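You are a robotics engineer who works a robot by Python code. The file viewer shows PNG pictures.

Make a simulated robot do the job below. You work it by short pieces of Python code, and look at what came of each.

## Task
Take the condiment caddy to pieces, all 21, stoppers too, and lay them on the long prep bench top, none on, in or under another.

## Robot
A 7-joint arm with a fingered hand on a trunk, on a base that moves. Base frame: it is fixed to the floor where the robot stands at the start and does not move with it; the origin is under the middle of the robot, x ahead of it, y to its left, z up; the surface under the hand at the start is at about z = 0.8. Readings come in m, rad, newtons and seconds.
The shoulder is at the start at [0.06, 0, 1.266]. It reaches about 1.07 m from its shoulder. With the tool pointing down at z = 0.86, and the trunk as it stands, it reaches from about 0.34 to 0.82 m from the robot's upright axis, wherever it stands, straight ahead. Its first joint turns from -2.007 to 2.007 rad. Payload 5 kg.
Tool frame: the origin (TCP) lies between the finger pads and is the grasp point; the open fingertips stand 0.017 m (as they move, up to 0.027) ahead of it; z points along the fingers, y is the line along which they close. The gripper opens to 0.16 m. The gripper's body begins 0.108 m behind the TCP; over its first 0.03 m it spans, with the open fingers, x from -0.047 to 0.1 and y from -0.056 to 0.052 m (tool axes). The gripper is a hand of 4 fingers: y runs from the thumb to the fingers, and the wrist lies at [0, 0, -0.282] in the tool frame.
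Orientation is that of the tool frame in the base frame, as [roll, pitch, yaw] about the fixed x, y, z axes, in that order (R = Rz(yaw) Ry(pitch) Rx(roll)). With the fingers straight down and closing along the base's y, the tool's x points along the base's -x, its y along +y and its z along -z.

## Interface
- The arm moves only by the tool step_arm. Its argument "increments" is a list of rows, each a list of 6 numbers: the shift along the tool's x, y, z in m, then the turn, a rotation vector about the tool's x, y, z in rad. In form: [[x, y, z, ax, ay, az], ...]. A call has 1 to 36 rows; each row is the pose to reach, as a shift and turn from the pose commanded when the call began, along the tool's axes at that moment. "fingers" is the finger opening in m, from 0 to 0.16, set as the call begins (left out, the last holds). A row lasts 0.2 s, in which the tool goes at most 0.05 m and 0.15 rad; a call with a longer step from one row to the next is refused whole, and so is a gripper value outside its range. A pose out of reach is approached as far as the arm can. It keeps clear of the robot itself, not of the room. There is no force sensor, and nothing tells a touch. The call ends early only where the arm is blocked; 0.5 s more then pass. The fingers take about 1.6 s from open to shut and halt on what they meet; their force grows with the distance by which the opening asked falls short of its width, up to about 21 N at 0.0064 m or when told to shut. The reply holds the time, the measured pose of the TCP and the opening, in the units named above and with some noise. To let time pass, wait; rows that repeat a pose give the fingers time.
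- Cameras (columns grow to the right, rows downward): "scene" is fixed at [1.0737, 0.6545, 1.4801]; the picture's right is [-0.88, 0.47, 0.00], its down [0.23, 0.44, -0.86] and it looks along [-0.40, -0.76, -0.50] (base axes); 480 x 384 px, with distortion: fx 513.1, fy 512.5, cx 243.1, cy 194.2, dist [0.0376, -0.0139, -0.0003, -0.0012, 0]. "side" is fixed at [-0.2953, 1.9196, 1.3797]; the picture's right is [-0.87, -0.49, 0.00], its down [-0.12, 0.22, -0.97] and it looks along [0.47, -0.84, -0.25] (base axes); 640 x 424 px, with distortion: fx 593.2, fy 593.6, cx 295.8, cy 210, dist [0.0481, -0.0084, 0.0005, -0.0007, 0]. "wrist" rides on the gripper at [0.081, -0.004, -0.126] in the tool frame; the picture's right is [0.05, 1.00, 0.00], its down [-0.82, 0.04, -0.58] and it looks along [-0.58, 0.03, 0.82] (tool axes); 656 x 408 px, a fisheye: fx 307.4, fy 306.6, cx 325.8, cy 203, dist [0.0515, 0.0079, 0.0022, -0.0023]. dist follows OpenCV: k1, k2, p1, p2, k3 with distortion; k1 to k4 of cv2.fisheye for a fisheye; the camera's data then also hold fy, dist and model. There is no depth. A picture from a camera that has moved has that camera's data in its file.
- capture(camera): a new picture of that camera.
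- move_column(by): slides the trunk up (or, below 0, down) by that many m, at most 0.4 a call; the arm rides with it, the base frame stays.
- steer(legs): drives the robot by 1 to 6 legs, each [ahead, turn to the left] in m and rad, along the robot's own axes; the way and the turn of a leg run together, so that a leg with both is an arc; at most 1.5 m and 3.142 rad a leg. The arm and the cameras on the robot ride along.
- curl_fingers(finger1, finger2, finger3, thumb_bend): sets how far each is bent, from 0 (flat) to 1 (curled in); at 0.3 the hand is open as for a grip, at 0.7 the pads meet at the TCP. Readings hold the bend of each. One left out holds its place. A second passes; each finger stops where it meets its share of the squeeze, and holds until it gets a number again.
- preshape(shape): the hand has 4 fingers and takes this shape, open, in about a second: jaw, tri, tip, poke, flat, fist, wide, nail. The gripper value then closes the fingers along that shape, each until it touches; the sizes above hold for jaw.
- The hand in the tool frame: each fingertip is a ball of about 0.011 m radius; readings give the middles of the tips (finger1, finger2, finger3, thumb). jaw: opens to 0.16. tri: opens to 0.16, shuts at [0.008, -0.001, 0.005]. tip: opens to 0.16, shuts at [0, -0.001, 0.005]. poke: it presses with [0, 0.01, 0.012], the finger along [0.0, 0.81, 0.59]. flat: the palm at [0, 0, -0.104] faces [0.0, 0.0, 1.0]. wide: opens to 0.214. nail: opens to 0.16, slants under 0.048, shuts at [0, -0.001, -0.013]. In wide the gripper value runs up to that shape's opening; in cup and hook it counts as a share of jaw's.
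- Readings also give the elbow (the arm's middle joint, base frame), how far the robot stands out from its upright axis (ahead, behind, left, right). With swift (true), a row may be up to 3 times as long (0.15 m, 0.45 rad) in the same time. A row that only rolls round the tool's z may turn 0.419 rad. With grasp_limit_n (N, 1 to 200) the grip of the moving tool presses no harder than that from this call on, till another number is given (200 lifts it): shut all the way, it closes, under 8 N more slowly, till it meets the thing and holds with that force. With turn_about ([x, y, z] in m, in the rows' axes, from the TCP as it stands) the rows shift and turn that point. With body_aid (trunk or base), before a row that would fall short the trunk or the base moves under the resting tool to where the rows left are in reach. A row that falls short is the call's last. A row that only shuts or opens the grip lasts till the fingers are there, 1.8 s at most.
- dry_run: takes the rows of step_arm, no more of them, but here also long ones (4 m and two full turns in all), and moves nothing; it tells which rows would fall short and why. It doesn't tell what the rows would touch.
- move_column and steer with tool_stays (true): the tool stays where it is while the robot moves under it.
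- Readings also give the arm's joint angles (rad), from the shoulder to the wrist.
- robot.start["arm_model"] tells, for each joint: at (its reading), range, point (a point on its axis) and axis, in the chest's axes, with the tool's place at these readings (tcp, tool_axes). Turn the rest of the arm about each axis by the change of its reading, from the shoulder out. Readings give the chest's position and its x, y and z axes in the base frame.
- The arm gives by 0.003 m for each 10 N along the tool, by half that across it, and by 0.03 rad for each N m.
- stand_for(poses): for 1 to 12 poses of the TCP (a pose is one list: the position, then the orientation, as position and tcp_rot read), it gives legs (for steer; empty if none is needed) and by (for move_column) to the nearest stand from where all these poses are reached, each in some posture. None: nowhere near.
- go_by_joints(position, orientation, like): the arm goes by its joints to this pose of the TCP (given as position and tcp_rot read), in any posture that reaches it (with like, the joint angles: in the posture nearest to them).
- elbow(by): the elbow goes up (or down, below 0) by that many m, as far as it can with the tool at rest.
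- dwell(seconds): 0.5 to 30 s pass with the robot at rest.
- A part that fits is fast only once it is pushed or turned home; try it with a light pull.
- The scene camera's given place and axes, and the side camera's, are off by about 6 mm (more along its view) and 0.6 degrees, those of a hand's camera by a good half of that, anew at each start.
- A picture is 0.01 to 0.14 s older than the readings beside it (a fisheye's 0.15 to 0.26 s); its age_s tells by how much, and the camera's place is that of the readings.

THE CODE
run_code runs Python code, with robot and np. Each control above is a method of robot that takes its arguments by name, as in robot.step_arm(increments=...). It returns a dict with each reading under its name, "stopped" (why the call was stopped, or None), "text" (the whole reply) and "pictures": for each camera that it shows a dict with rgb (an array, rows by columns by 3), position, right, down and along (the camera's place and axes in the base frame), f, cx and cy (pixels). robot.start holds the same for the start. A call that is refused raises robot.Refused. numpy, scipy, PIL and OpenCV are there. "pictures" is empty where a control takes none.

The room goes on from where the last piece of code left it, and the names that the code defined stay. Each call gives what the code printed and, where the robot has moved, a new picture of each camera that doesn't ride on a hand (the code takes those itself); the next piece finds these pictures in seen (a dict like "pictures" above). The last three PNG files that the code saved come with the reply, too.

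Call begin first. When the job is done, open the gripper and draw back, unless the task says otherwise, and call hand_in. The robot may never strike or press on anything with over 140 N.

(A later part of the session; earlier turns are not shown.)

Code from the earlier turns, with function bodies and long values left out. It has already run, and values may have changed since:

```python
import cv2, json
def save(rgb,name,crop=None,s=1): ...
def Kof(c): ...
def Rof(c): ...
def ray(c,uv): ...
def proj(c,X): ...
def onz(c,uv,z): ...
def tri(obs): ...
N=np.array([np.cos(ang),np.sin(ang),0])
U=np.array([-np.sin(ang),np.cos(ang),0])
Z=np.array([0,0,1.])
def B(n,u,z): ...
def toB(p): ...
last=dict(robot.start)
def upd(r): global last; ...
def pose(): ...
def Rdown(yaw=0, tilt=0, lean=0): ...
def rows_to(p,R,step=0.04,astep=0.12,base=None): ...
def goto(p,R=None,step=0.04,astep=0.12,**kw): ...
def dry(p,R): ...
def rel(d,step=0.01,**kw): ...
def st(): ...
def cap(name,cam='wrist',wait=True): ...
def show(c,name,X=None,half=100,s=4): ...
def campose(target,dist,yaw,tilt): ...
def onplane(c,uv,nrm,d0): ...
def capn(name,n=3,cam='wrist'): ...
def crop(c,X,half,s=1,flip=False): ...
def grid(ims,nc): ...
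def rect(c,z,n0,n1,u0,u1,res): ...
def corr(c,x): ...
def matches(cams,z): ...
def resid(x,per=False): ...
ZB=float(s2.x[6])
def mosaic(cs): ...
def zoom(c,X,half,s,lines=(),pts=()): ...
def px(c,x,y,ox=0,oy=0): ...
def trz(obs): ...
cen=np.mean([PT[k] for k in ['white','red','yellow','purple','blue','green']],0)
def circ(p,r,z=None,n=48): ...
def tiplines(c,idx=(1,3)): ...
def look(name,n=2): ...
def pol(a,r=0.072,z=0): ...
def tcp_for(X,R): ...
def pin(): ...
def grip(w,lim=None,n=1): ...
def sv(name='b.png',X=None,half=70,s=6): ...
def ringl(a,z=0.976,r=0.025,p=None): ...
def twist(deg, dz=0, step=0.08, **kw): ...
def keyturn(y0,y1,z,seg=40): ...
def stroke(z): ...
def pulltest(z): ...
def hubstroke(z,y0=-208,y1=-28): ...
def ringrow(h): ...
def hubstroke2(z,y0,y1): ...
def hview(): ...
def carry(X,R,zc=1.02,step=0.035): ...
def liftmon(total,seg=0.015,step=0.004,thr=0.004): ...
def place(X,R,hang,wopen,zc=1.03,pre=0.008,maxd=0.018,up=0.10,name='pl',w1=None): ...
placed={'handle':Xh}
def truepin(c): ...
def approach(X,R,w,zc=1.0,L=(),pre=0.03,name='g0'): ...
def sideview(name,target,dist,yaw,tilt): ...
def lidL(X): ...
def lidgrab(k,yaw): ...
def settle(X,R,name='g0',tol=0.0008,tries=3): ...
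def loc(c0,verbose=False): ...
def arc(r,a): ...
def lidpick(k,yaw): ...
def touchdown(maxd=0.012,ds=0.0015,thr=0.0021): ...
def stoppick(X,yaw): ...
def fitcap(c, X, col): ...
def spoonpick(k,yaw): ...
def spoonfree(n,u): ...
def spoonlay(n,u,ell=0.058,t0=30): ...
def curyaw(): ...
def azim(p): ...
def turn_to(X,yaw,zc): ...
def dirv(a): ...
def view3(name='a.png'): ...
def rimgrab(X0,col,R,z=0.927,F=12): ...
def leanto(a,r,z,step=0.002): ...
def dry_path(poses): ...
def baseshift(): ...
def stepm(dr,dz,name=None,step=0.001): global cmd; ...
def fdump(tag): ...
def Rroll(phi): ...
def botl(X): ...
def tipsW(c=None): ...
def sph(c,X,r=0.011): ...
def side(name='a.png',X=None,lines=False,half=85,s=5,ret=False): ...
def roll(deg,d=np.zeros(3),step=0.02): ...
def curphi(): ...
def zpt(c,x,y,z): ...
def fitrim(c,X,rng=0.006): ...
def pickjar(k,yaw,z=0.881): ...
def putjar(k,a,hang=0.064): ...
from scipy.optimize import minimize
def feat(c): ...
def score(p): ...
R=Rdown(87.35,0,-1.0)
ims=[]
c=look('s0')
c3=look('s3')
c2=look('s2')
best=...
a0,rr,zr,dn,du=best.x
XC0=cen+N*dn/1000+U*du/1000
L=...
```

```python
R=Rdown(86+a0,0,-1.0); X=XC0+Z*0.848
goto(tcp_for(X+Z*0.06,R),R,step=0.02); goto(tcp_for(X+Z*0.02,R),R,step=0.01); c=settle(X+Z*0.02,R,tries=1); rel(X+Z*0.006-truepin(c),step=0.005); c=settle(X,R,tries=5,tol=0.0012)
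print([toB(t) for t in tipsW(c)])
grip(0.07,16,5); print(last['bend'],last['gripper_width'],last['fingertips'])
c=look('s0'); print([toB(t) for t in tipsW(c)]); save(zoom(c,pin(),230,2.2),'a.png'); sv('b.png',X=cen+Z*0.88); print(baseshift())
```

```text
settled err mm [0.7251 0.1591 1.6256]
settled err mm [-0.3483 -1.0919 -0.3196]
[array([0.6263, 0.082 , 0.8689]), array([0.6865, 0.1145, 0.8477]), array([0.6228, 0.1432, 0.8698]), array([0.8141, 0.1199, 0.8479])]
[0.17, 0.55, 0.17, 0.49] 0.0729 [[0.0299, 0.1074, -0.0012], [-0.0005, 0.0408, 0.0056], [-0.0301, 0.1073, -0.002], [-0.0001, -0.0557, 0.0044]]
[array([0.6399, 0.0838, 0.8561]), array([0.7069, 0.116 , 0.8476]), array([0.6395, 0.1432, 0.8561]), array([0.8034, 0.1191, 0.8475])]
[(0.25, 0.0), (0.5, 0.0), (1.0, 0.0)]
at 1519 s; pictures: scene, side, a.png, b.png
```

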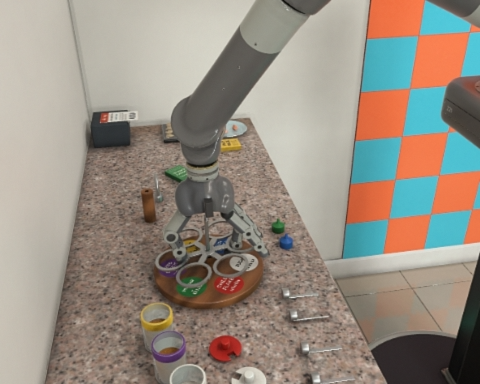

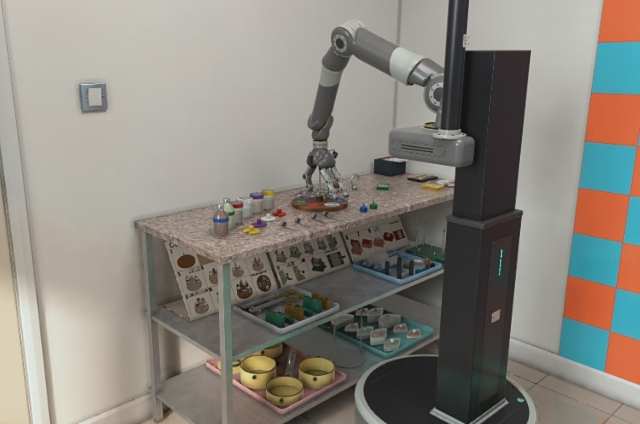

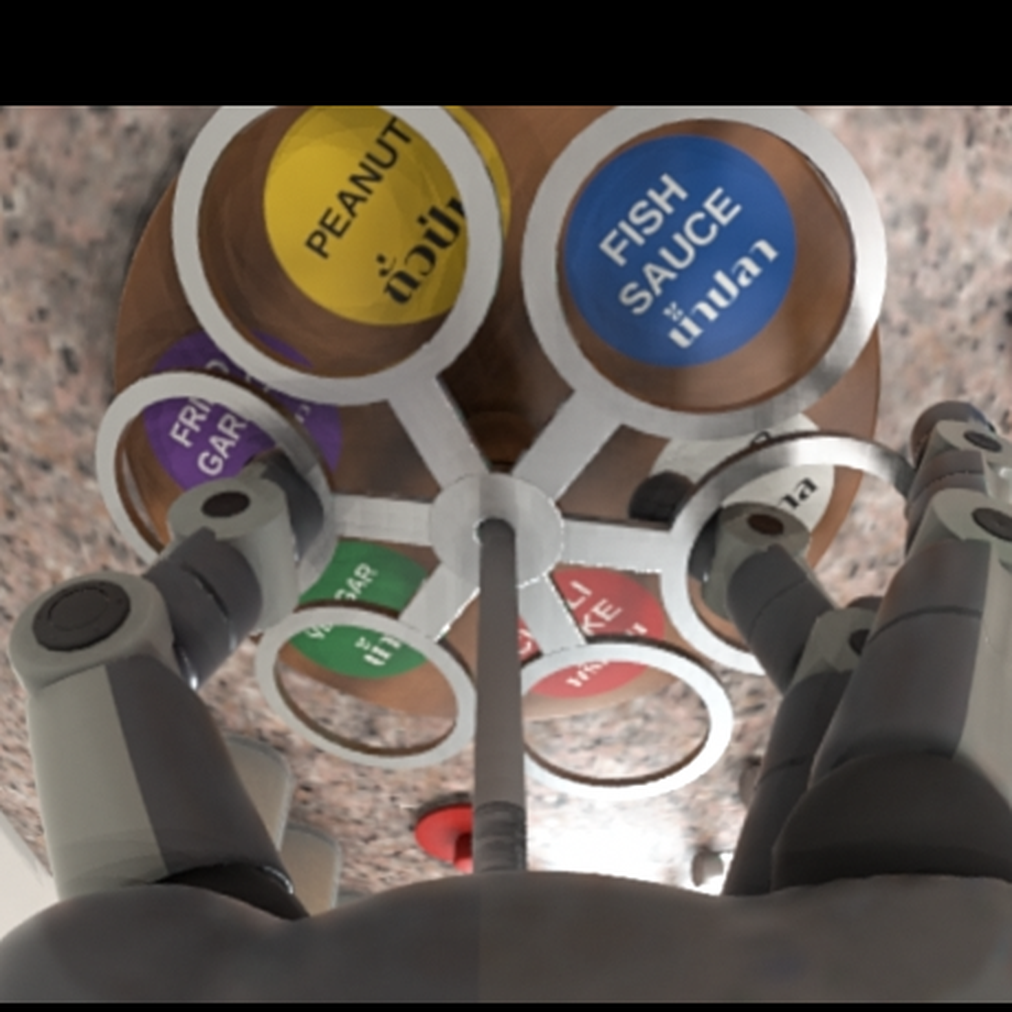

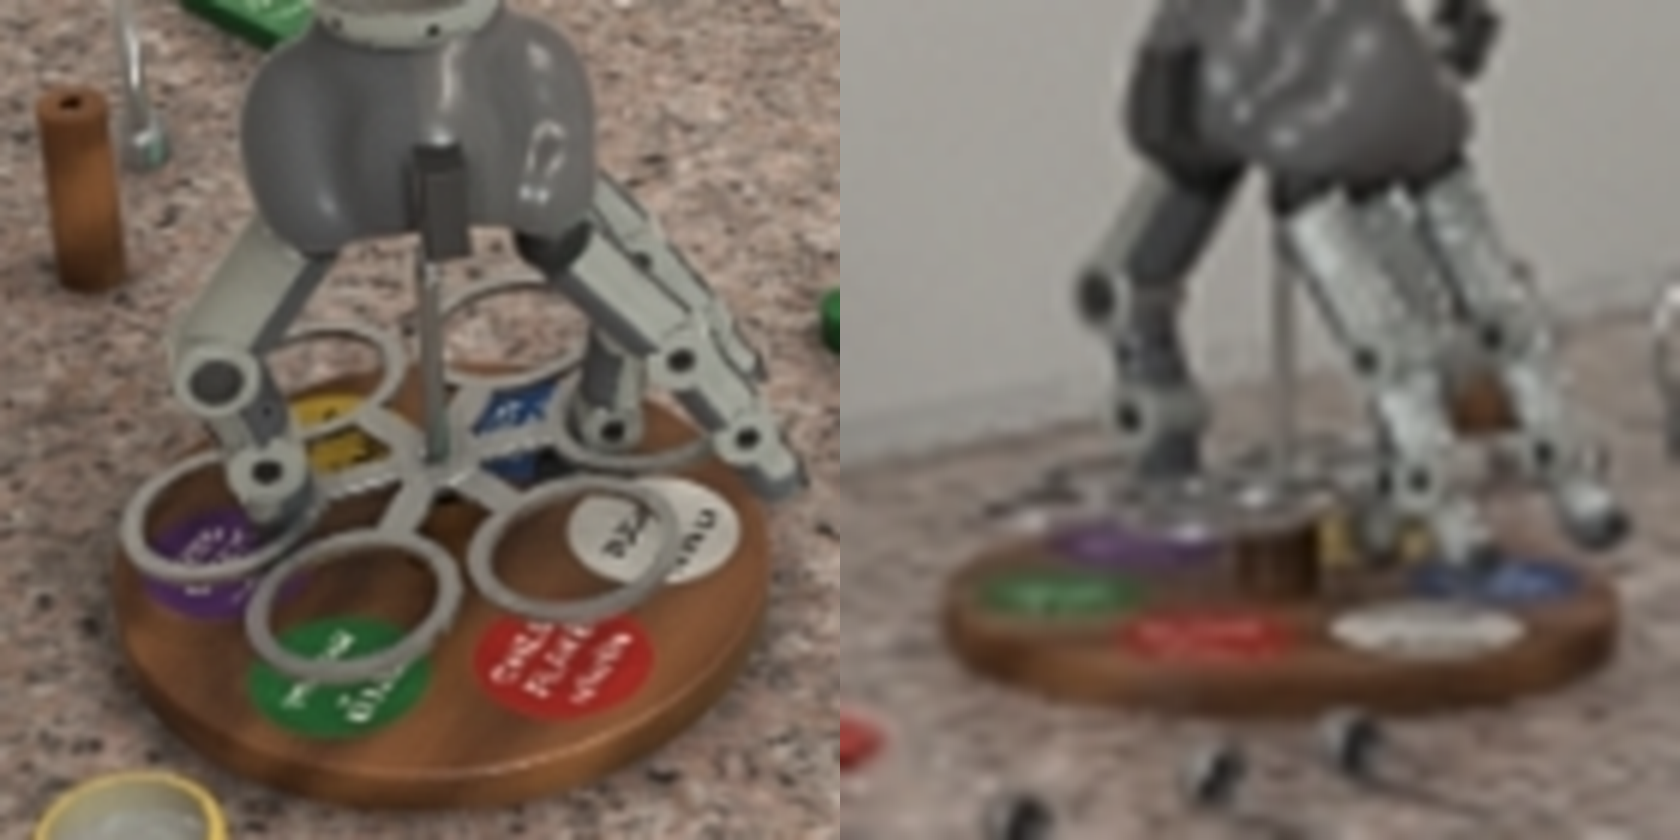

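```python
grip(0.085,None,3); grip(0.10,8,3); c=look('s0'); print([toB(t) for t in tipsW(c)])
rel(XC0+Z*0.843-truepin(c),step=0.003); c=look('s0'); print(toB(truepin(c)),toB(XC0))
ims=[crop(capn('scene',2,'scene'),cen+Z*0.88,75,4)]
for w in (0.088,0.082,0.077):
    grip(w,8,4); print(w,last['gripper_width'],last['fingertips'])
ims.append(crop(capn('scene',2,'scene'),cen+Z*0.88,75,4))
c=look('s0'); print([toB(t) for t in tipsW(c)]); ims.append(zoom(c,pin(),200,1.5)); save(np.hstack(ims),'a.png'); sv('b.png',X=cen+Z*0.88)
```

```text
[array([0.6292, 0.0813, 0.8651]), array([0.6907, 0.1131, 0.8452]), array([0.6273, 0.1408, 0.8659]), array([0.8121, 0.1164, 0.8463])]
[0.7464 0.119  0.8448] [0.7492 0.1183 0.    ]
0.088 0.0878 [[0.031, 0.1234, -0.0145], [-0.0003, 0.0552, 0.0053], [-0.0299, 0.1239, -0.0151], [0.0002, -0.0572, 0.0042]]
0.082 0.0829 [[0.0294, 0.1152, -0.0067], [0.0004, 0.0507, 0.0061], [-0.0299, 0.1141, -0.0056], [-0.0012, -0.055, 0.0034]]
0.077 0.0807 [[0.0294, 0.1042, 0.0002], [0.0002, 0.048, 0.006], [-0.0295, 0.1, 0.0021], [0.0001, -0.0557, 0.0036]]
[array([0.644 , 0.0851, 0.8502]), array([0.699 , 0.1163, 0.8438]), array([0.646 , 0.1441, 0.8484]), array([0.8026, 0.1201, 0.8448])]
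at 1529 s; pictures: scene, side, a.png, b.png
```

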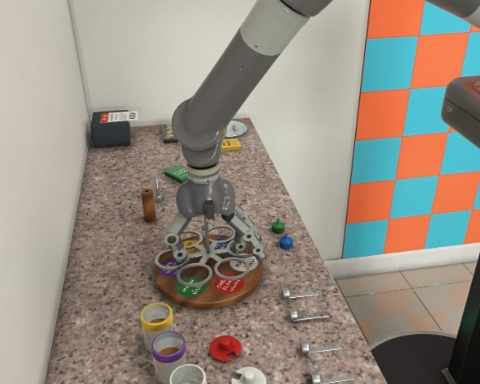

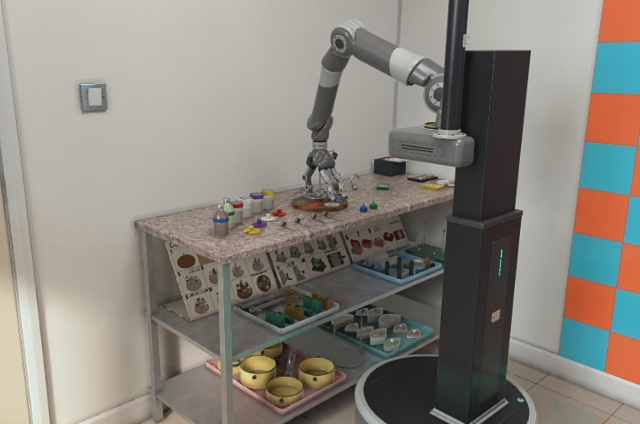

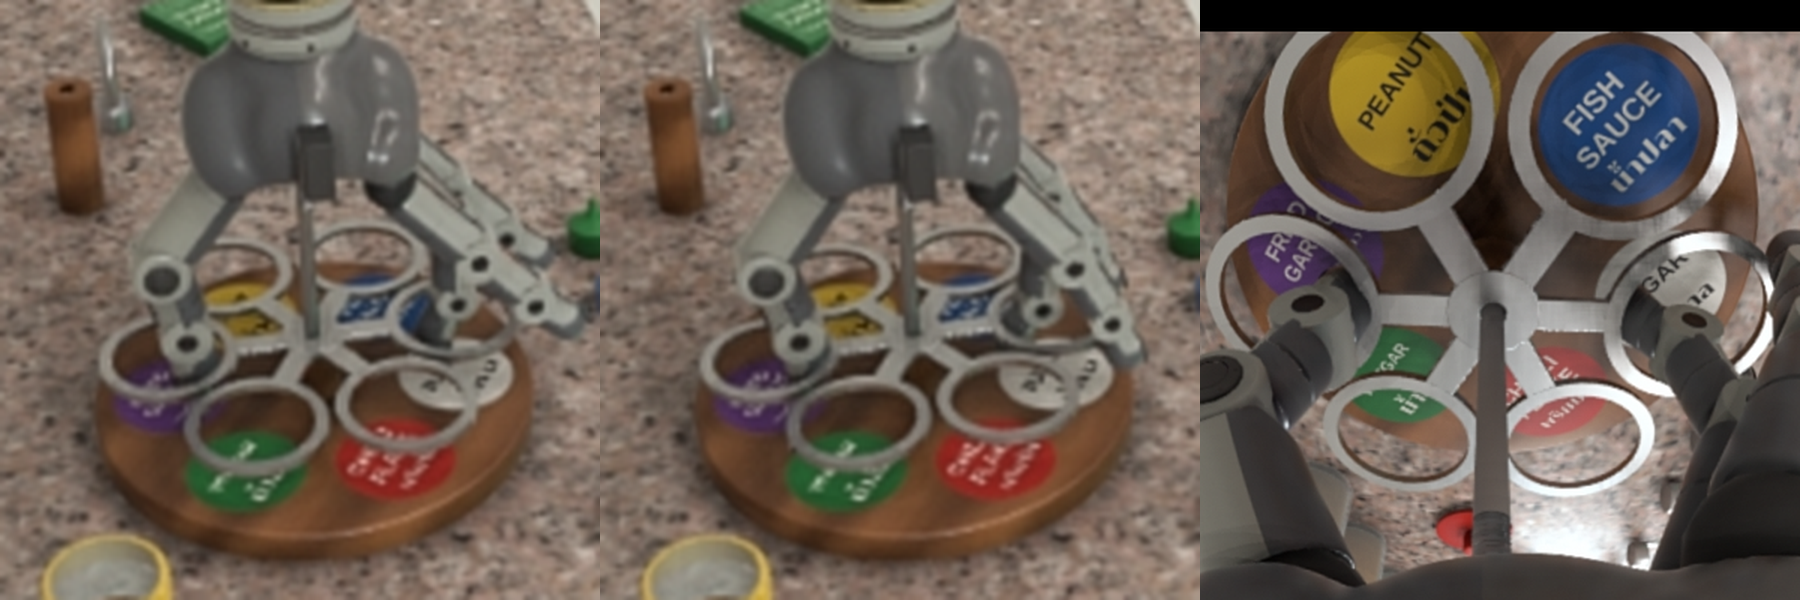

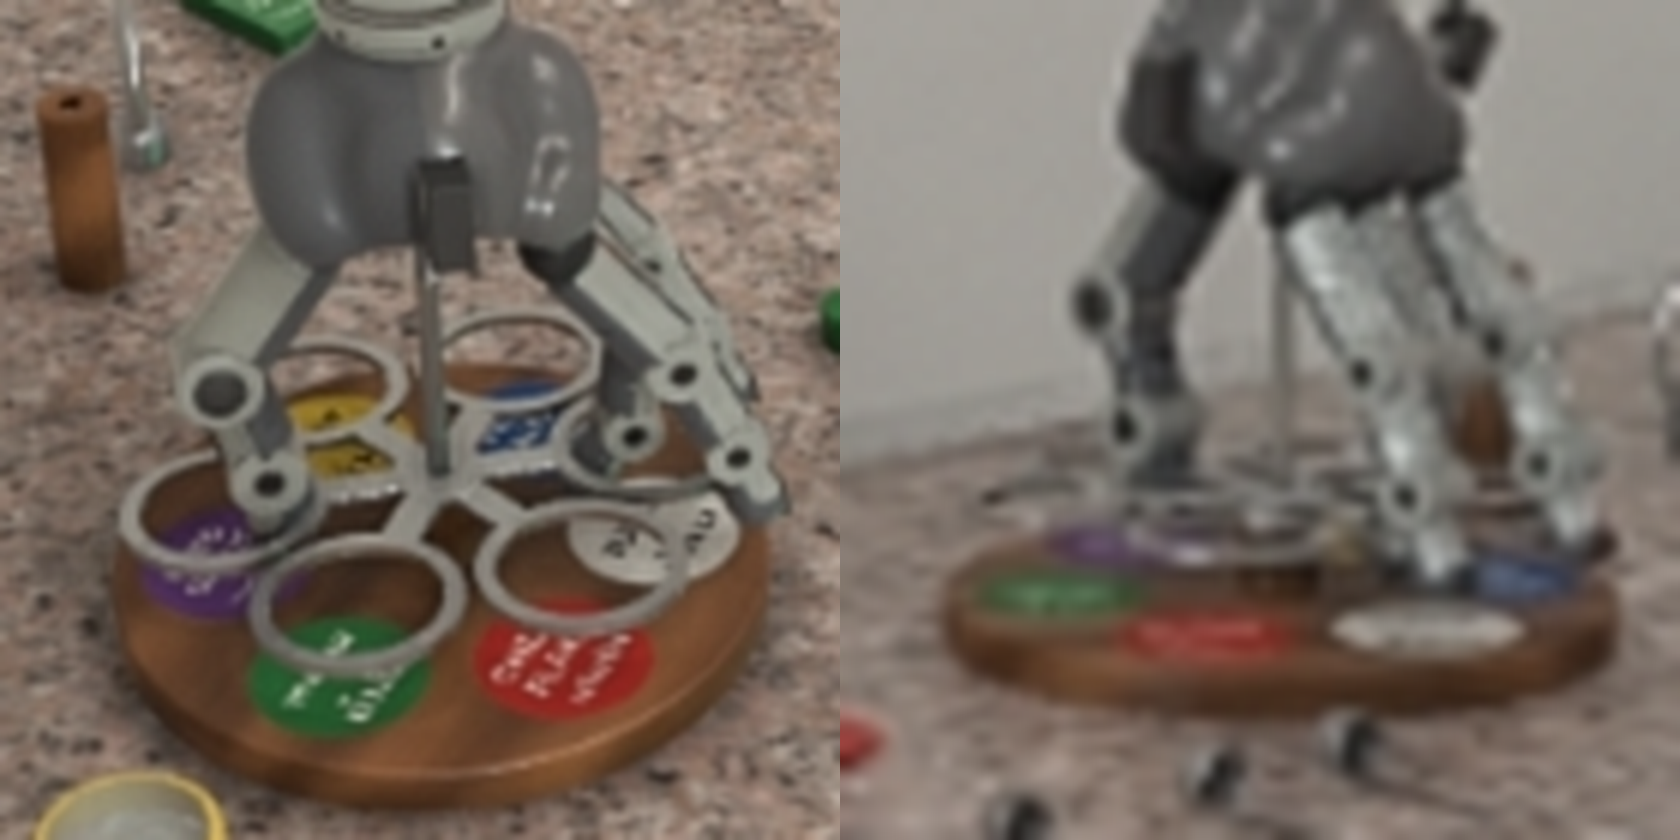

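```python
ims=[]
for k in range(3):
    ok=liftmon(0.008,seg=0.008,step=0.003)
    c=look('s0'); print(toB(truepin(c)),last['fingertips'])
    ims.append(crop(capn('scene',2,'scene'),cen+Z*0.88,75,4))
    if not ok or last['gripper_width']<0.0775: break
save(np.hstack(ims),'a.png'); save(zoom(c,pin(),200,2.4),'c.png'); sv('b.png',X=cen+Z*0.88); print(baseshift())
```

```text
[(-1.6, 0.0806)]
[0.748  0.1182 0.8537] [[0.0305, 0.1033, 0.0003], [0.0002, 0.048, 0.006], [-0.0297, 0.0993, 0.0022], [0.0001, -0.0557, 0.0036]]
[(1.1, 0.0803)]
[0.7476 0.1196 0.8608] [[0.0305, 0.1033, 0.0003], [0.0002, 0.048, 0.006], [-0.0297, 0.0993, 0.0022], [0.0001, -0.0557, 0.0036]]
[(-0.3, 0.08)]
[0.7476 0.1198 0.8691] [[0.0305, 0.1033, 0.0003], [0.0002, 0.048, 0.006], [-0.0294, 0.1004, 0.0022], [0.0001, -0.0557, 0.0036]]
[(0.25, 0.0), (0.75, -0.25), (0.75, -0.25)]
at 1533 s; pictures: scene, side, a.png, c.png, b.png
```

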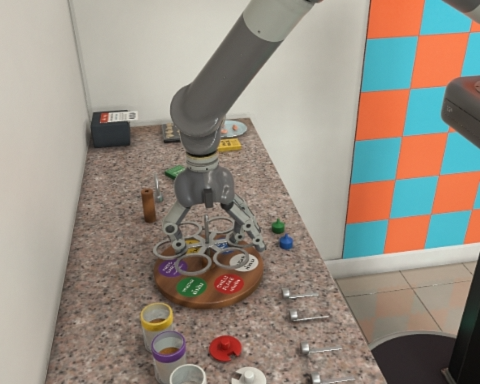

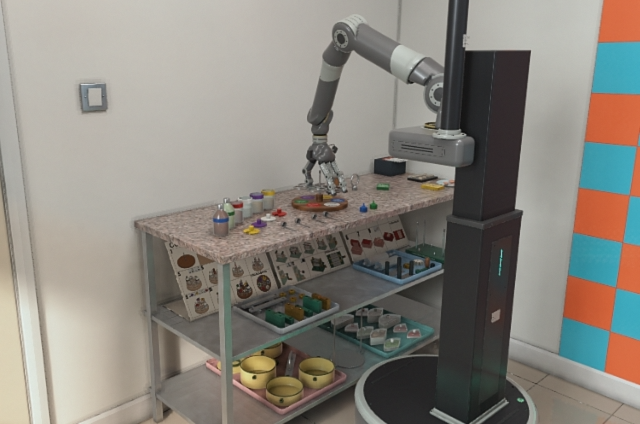

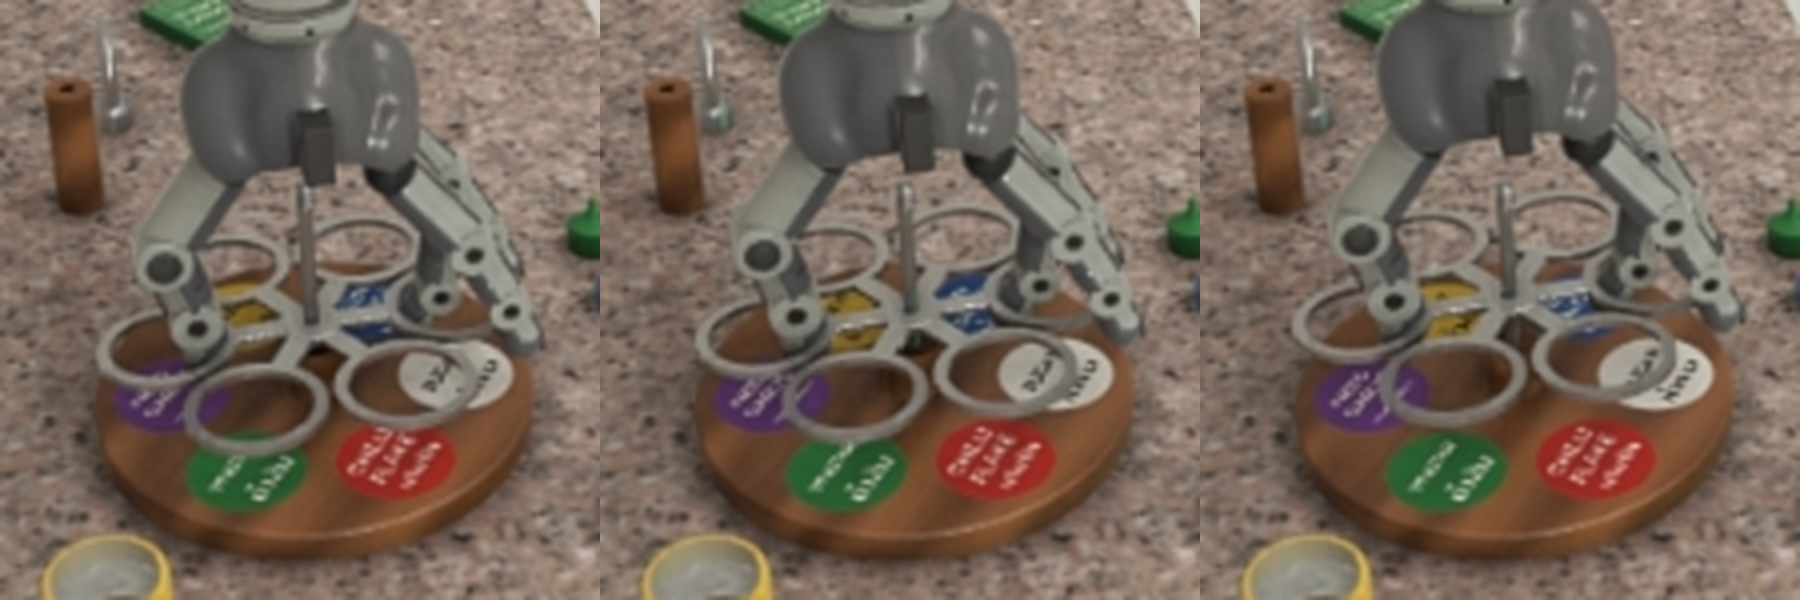

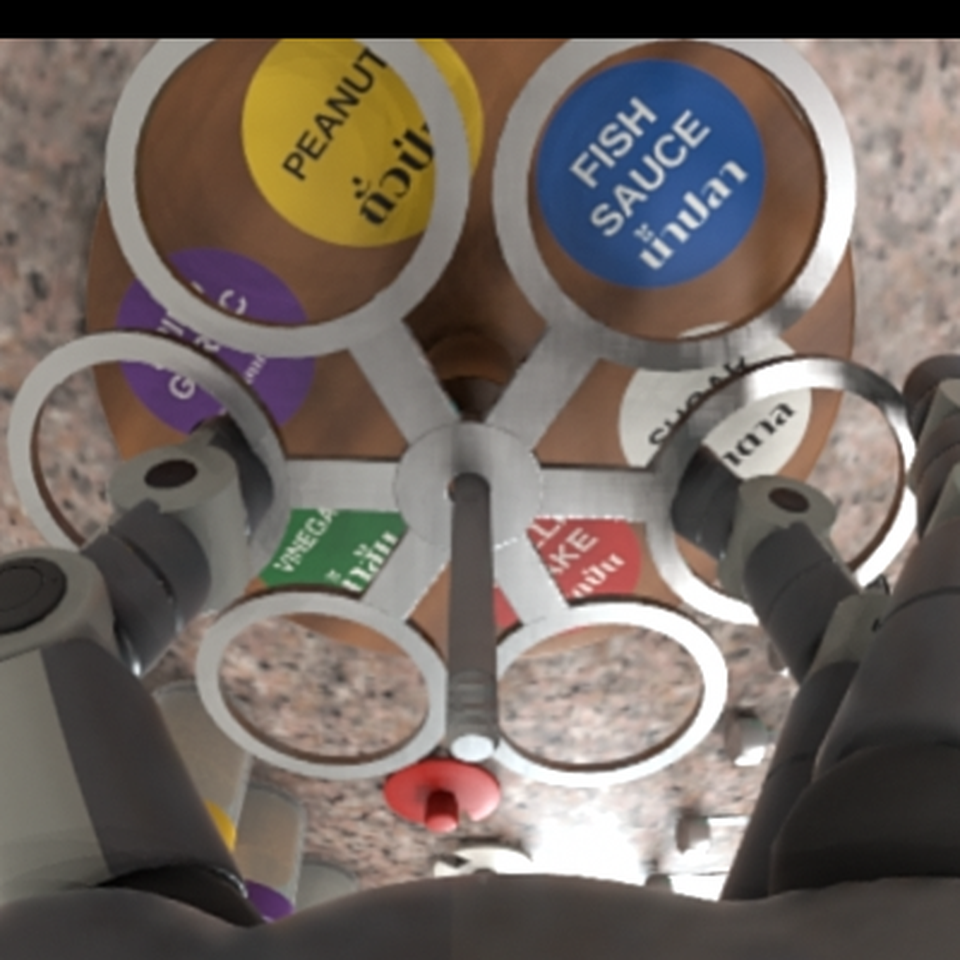

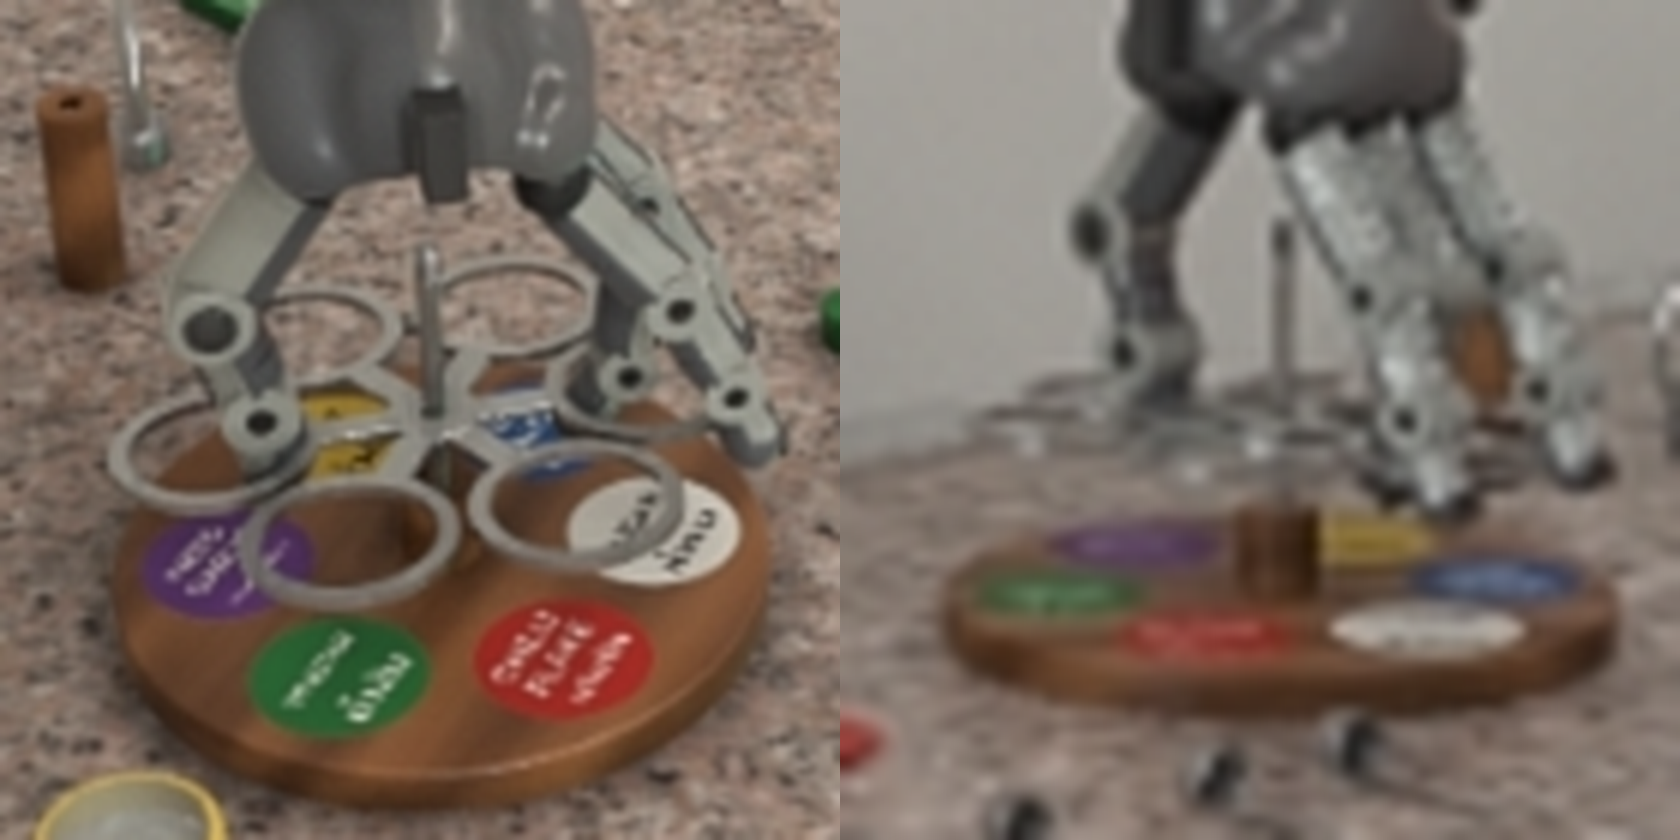

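```python
ims=[]; T0=B(0.7470,0.1190,0)
for k in range(7):
    tp=truepin(c); e=(T0-tp)*[1,1,0]; e=np.clip(e*0.6,-0.001,0.001)
    z0=pose()[0][2]; rel(e+Z*0.012,step=0.004); c=look('s0'); lag=z0+0.012-pose()[0][2]
    print(toB(truepin(c)),round(lag*1000,1),last['gripper_width'])
    if k in (2,4,6): ims.append(crop(capn('scene',2,'scene'),cen+Z*0.90,75,4))
    if lag>0.004 or last['gripper_width']<0.0778: print('stop'); break
if ims: save(np.hstack(ims),'a.png')
save(zoom(c,pin(),200,2.4),'c.png'); sv('b.png',X=cen+Z*0.91); print(baseshift())
```

```text
[0.7488 0.1181 0.8802] 0.8 0.0801
[0.7471 0.1175 0.8911] 0.2 0.0799
[0.747  0.1194 0.9044] 0.2 0.08
[0.7455 0.1188 0.915 ] 0.3 0.0799
[0.7463 0.1194 0.926 ] 0.0 0.0799
[0.7461 0.1181 0.9388] -0.4 0.0799
[0.7467 0.121  0.9507] -0.2 0.0799
[(0.25, 0.0), (0.75, -0.25), (0.75, -0.25)]
at 1545 s; pictures: scene, side, a.png, c.png, b.png
```

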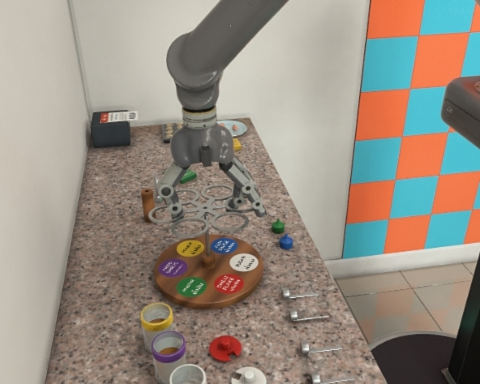

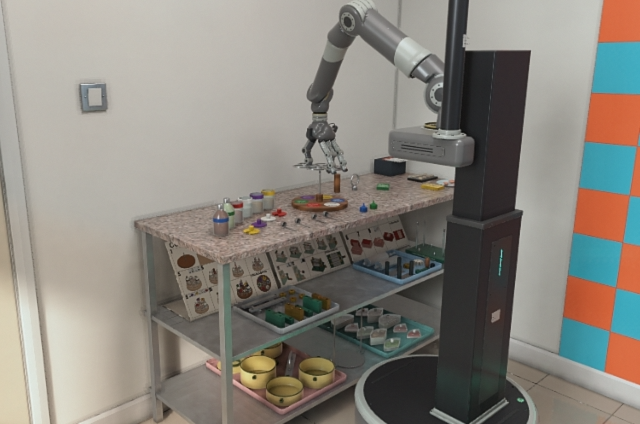

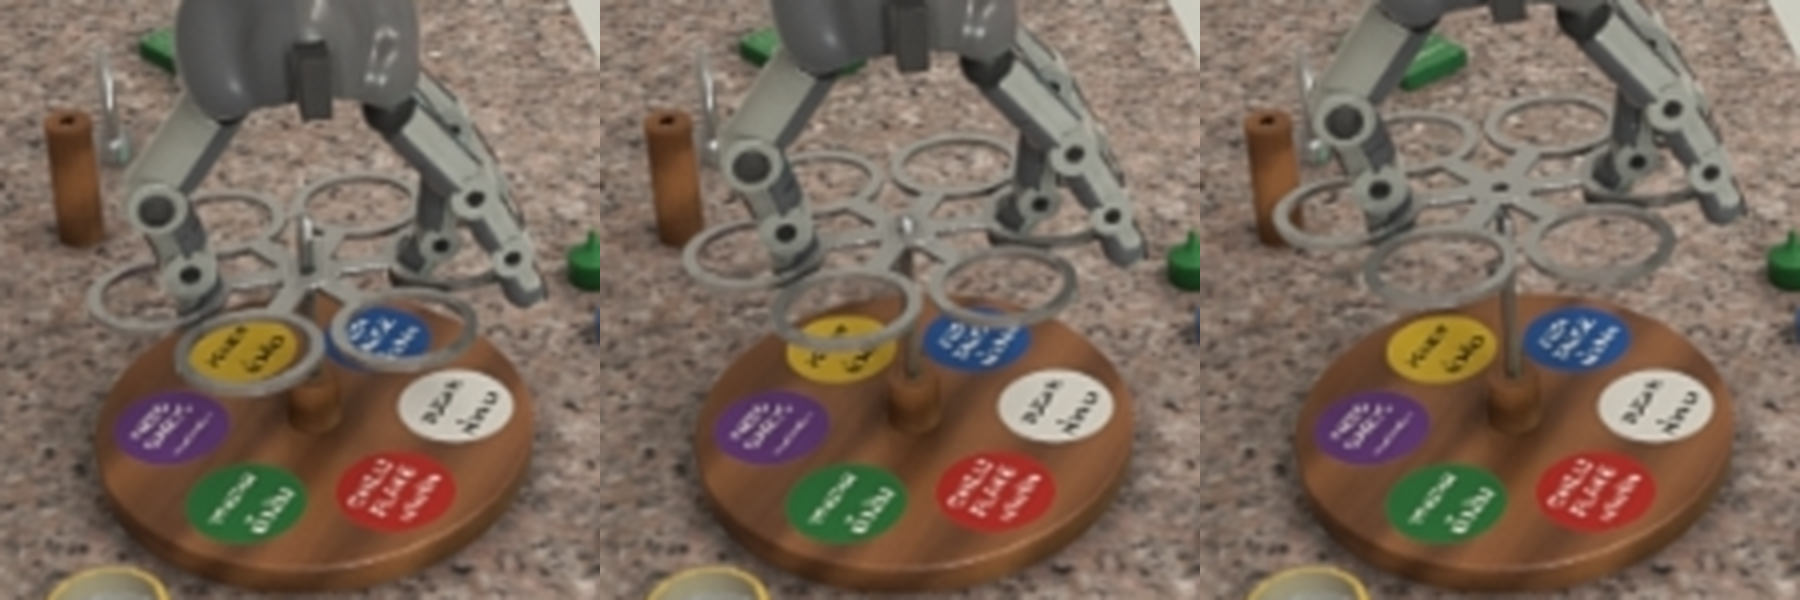

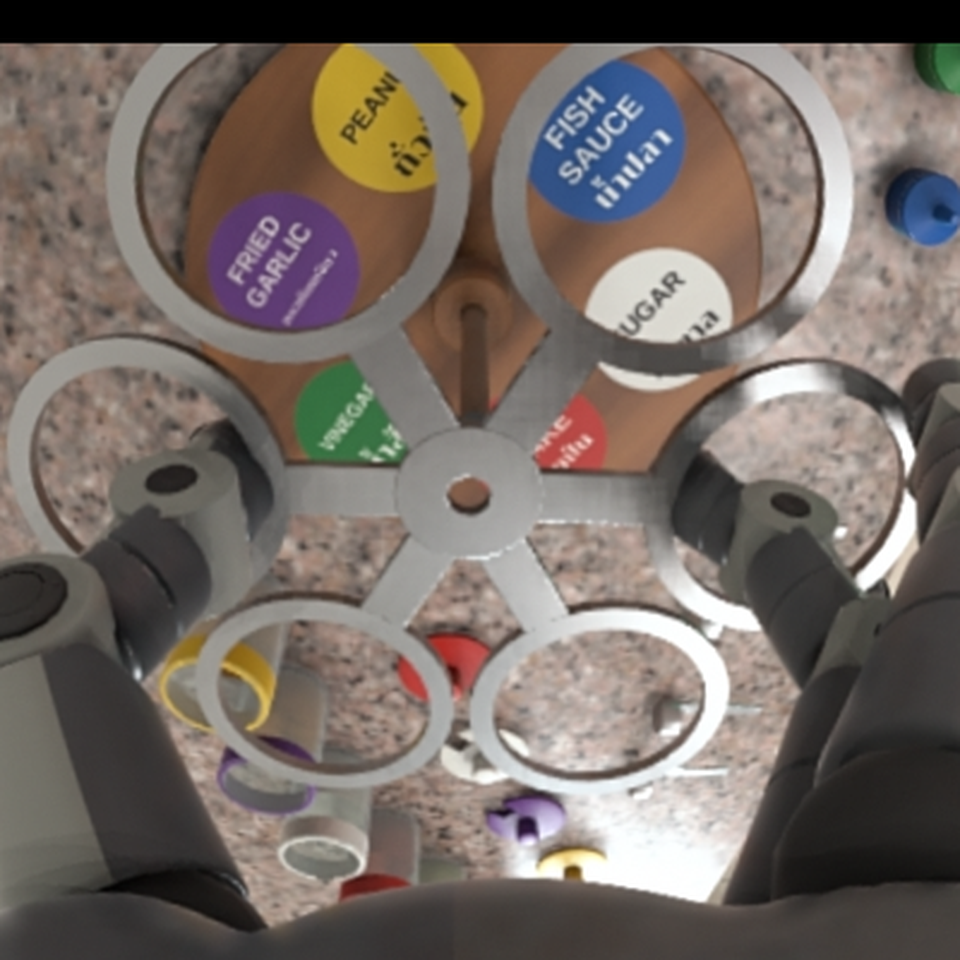

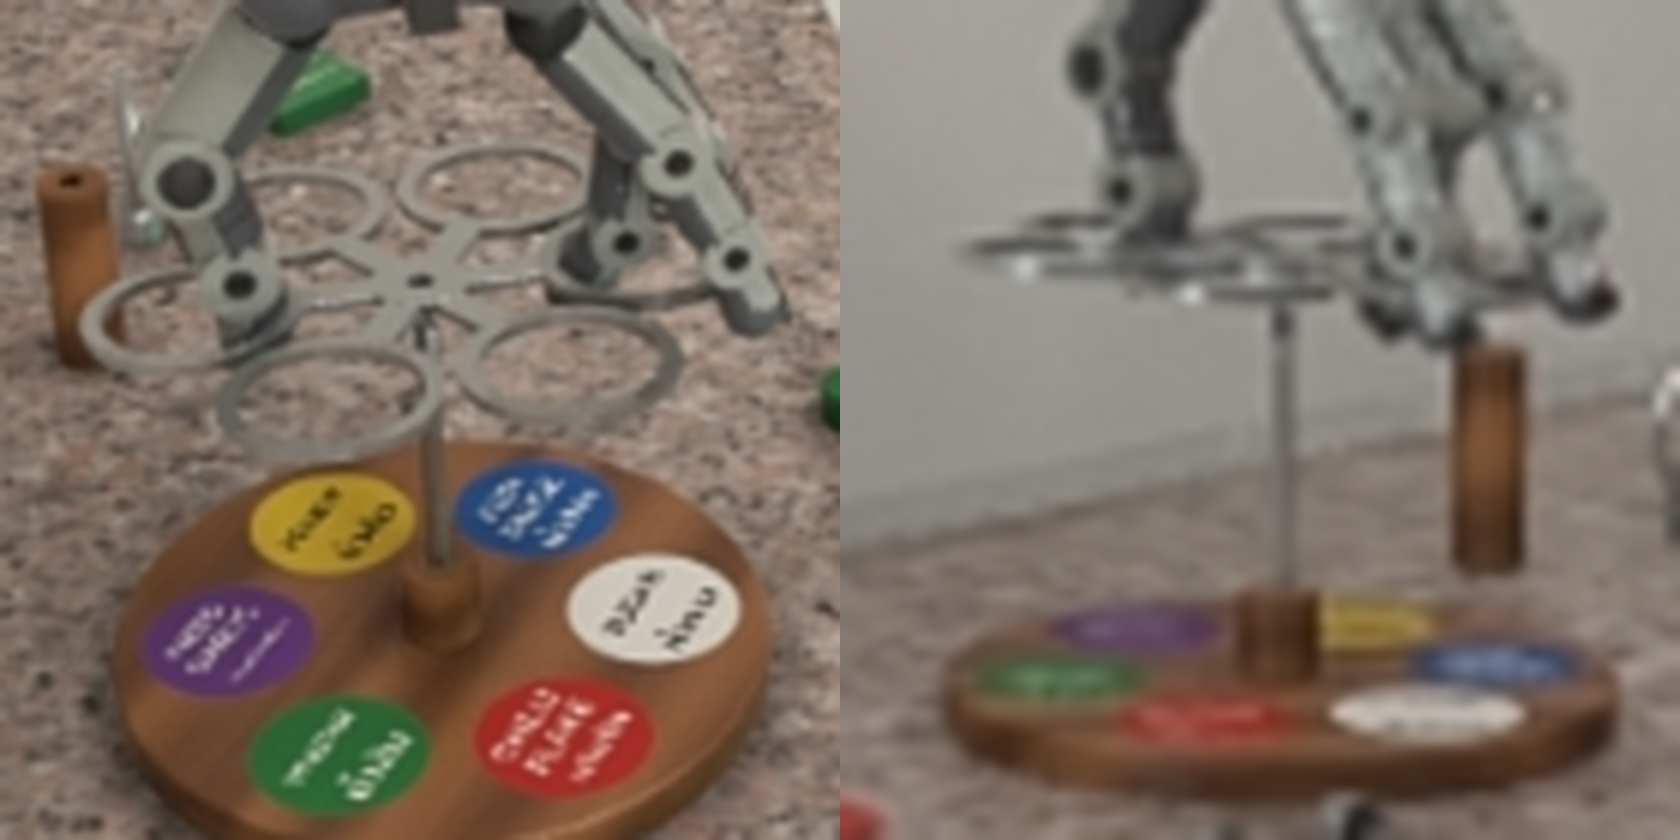

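```python
R=Rdown(86+a0,0,-1.0); XK=B(0.648,-0.16,0)
rel(Z*0.025,step=0.008); goto(tcp_for(XK+Z*0.975,R),R,step=0.015); print(last['gripper_width'])
goto(tcp_for(XK+Z*0.87,R),R,step=0.015); goto(tcp_for(XK+Z*0.845,R),R,step=0.008); print(last['gripper_width'])
c=look('s0'); print([toB(t) for t in tipsW(c)]); save(cv2.resize(c['rgb'],None,fx=2,fy=2),'a.png'); sv('b.png',X=XK+Z*0.84)
```

```text
0.0798
0.0798
[array([ 0.55  , -0.1906,  0.8527]), array([ 0.6028, -0.1585,  0.847 ]), array([ 0.55  , -0.1303,  0.8515]), array([ 0.7061, -0.1554,  0.8472])]
at 1554 s; pictures: scene, side, a.png, b.png
```

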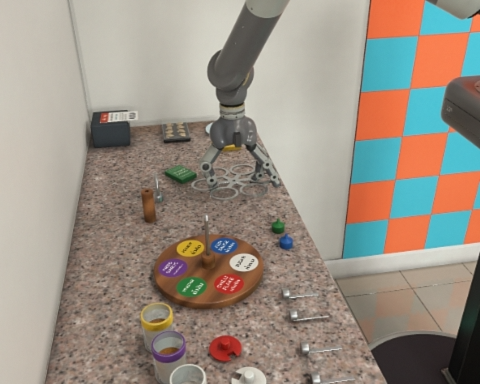

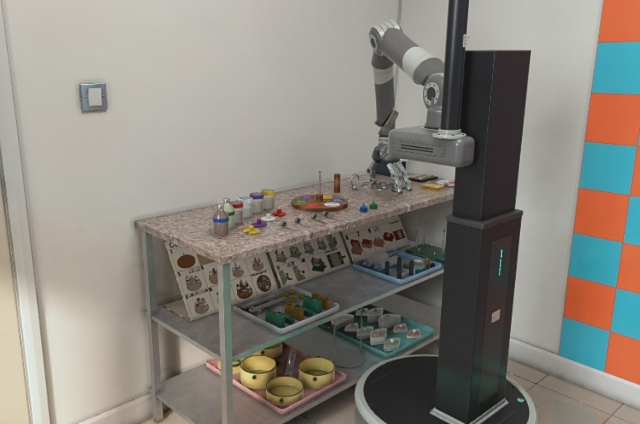

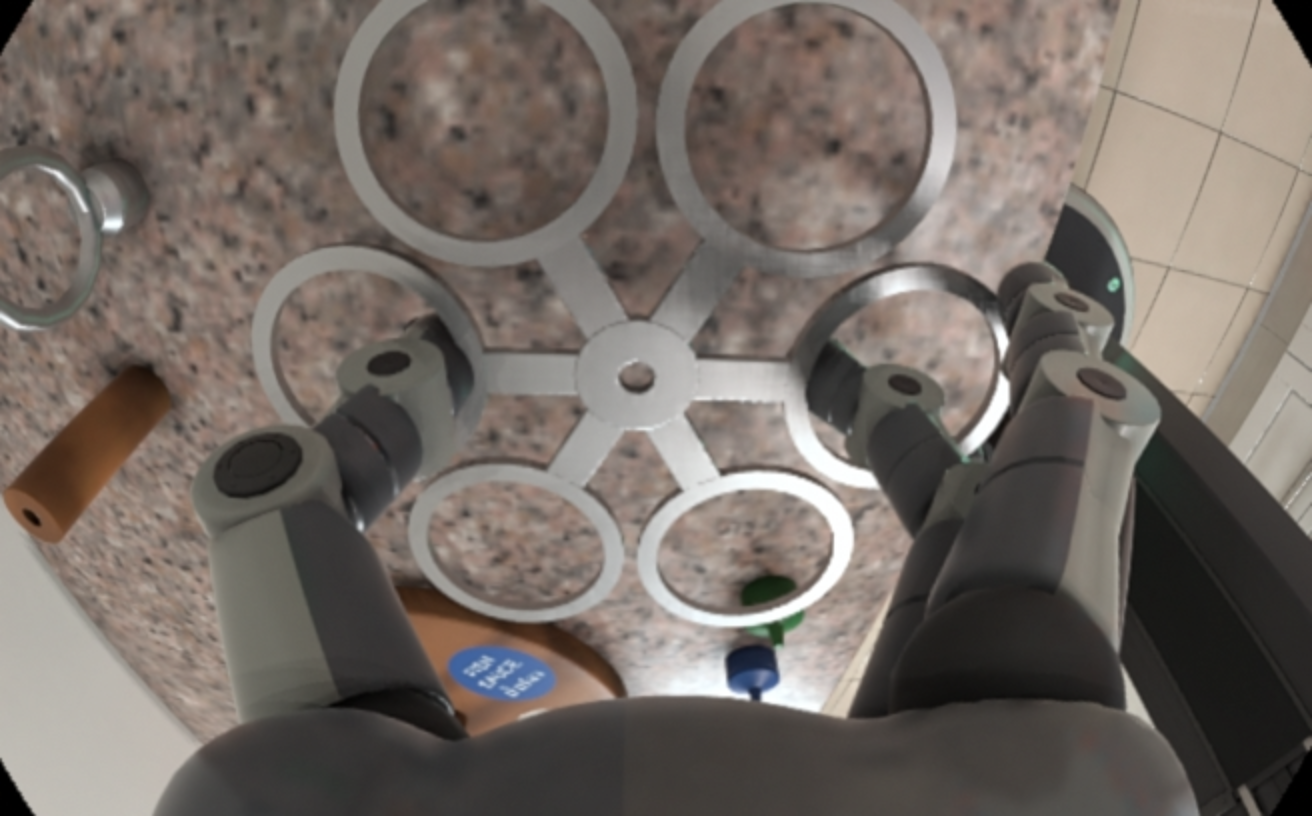

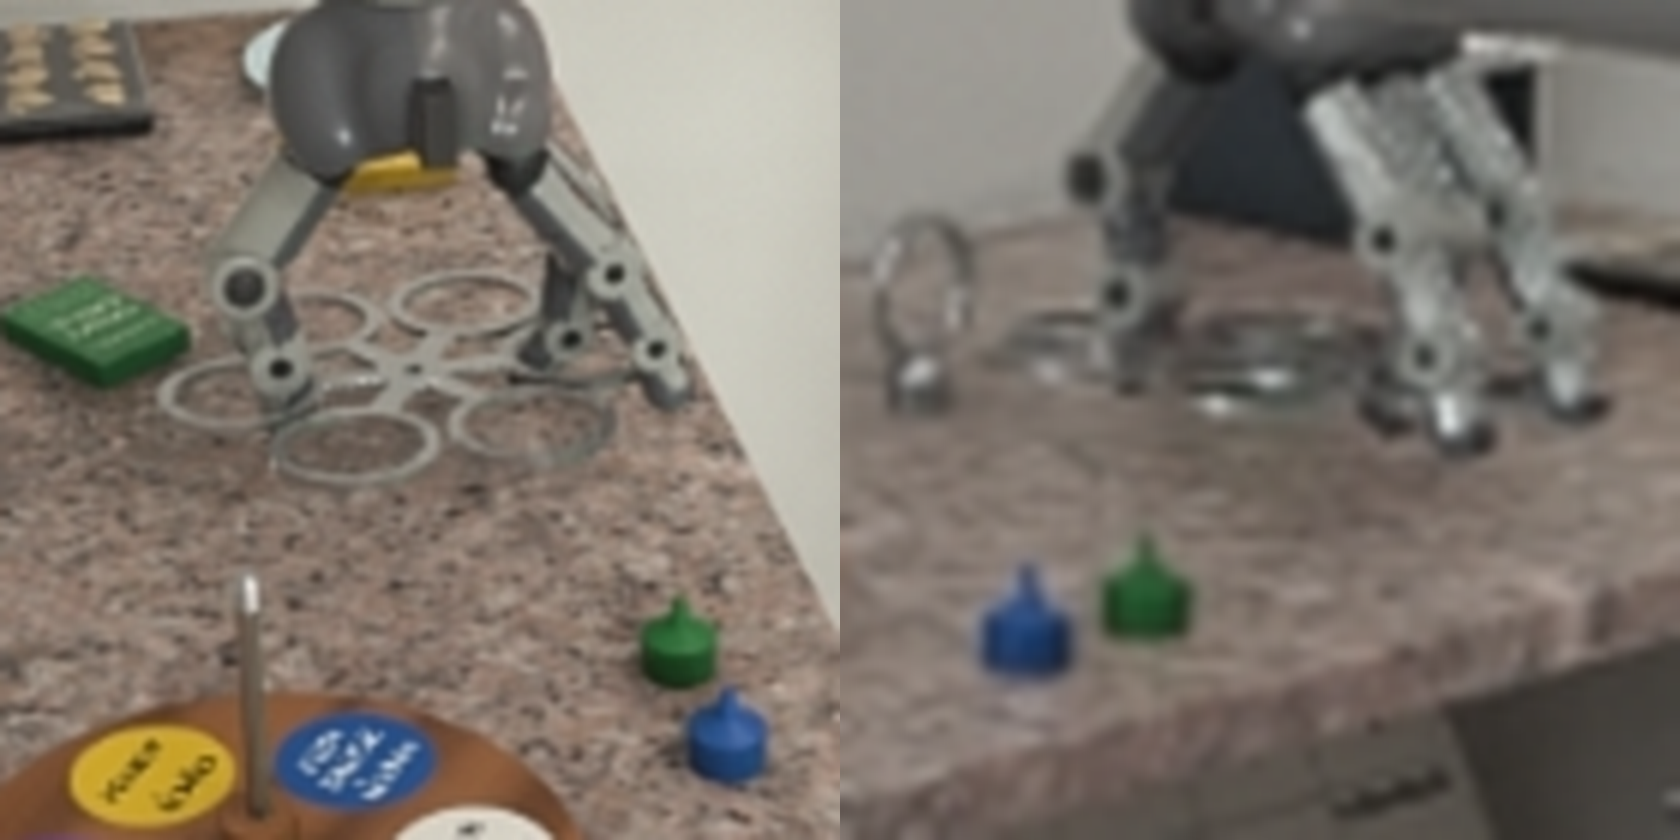

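```python
goto(tcp_for(XK+Z*(ZB+0.022),R),R,step=0.006); lag=touchdown(0.016)
if lag:
    rel(Z*0.0012); ims=[]
    for w in (0.0815,0.085,0.0885,0.092,0.102):
        grip(w,None,4); print(w,last['gripper_width'])
        if w in (0.085,0.0885,0.102): ims.append(crop(capn('scene',2,'scene'),XK+Z*0.83,60,5))
    rel(Z*0.02,step=0.006); rel(Z*0.10,step=0.025); placed['rack']=XK
    c=look('s0'); save(np.hstack(ims),'a.png'); save(cv2.resize(c['rgb'],None,fx=2,fy=2),'b.png')
```

```text
lag mm [0.0, -2.3, -0.6, -0.8, -2.4, -1.2, -1.4, -1.2, 0.1, 1.5] pinch z 0.0113
0.0815 0.0821
0.085 0.0855
0.0885 0.089
0.092 0.0798
0.102 0.0894
at 1570 s; pictures: scene, side, a.png, b.png
```

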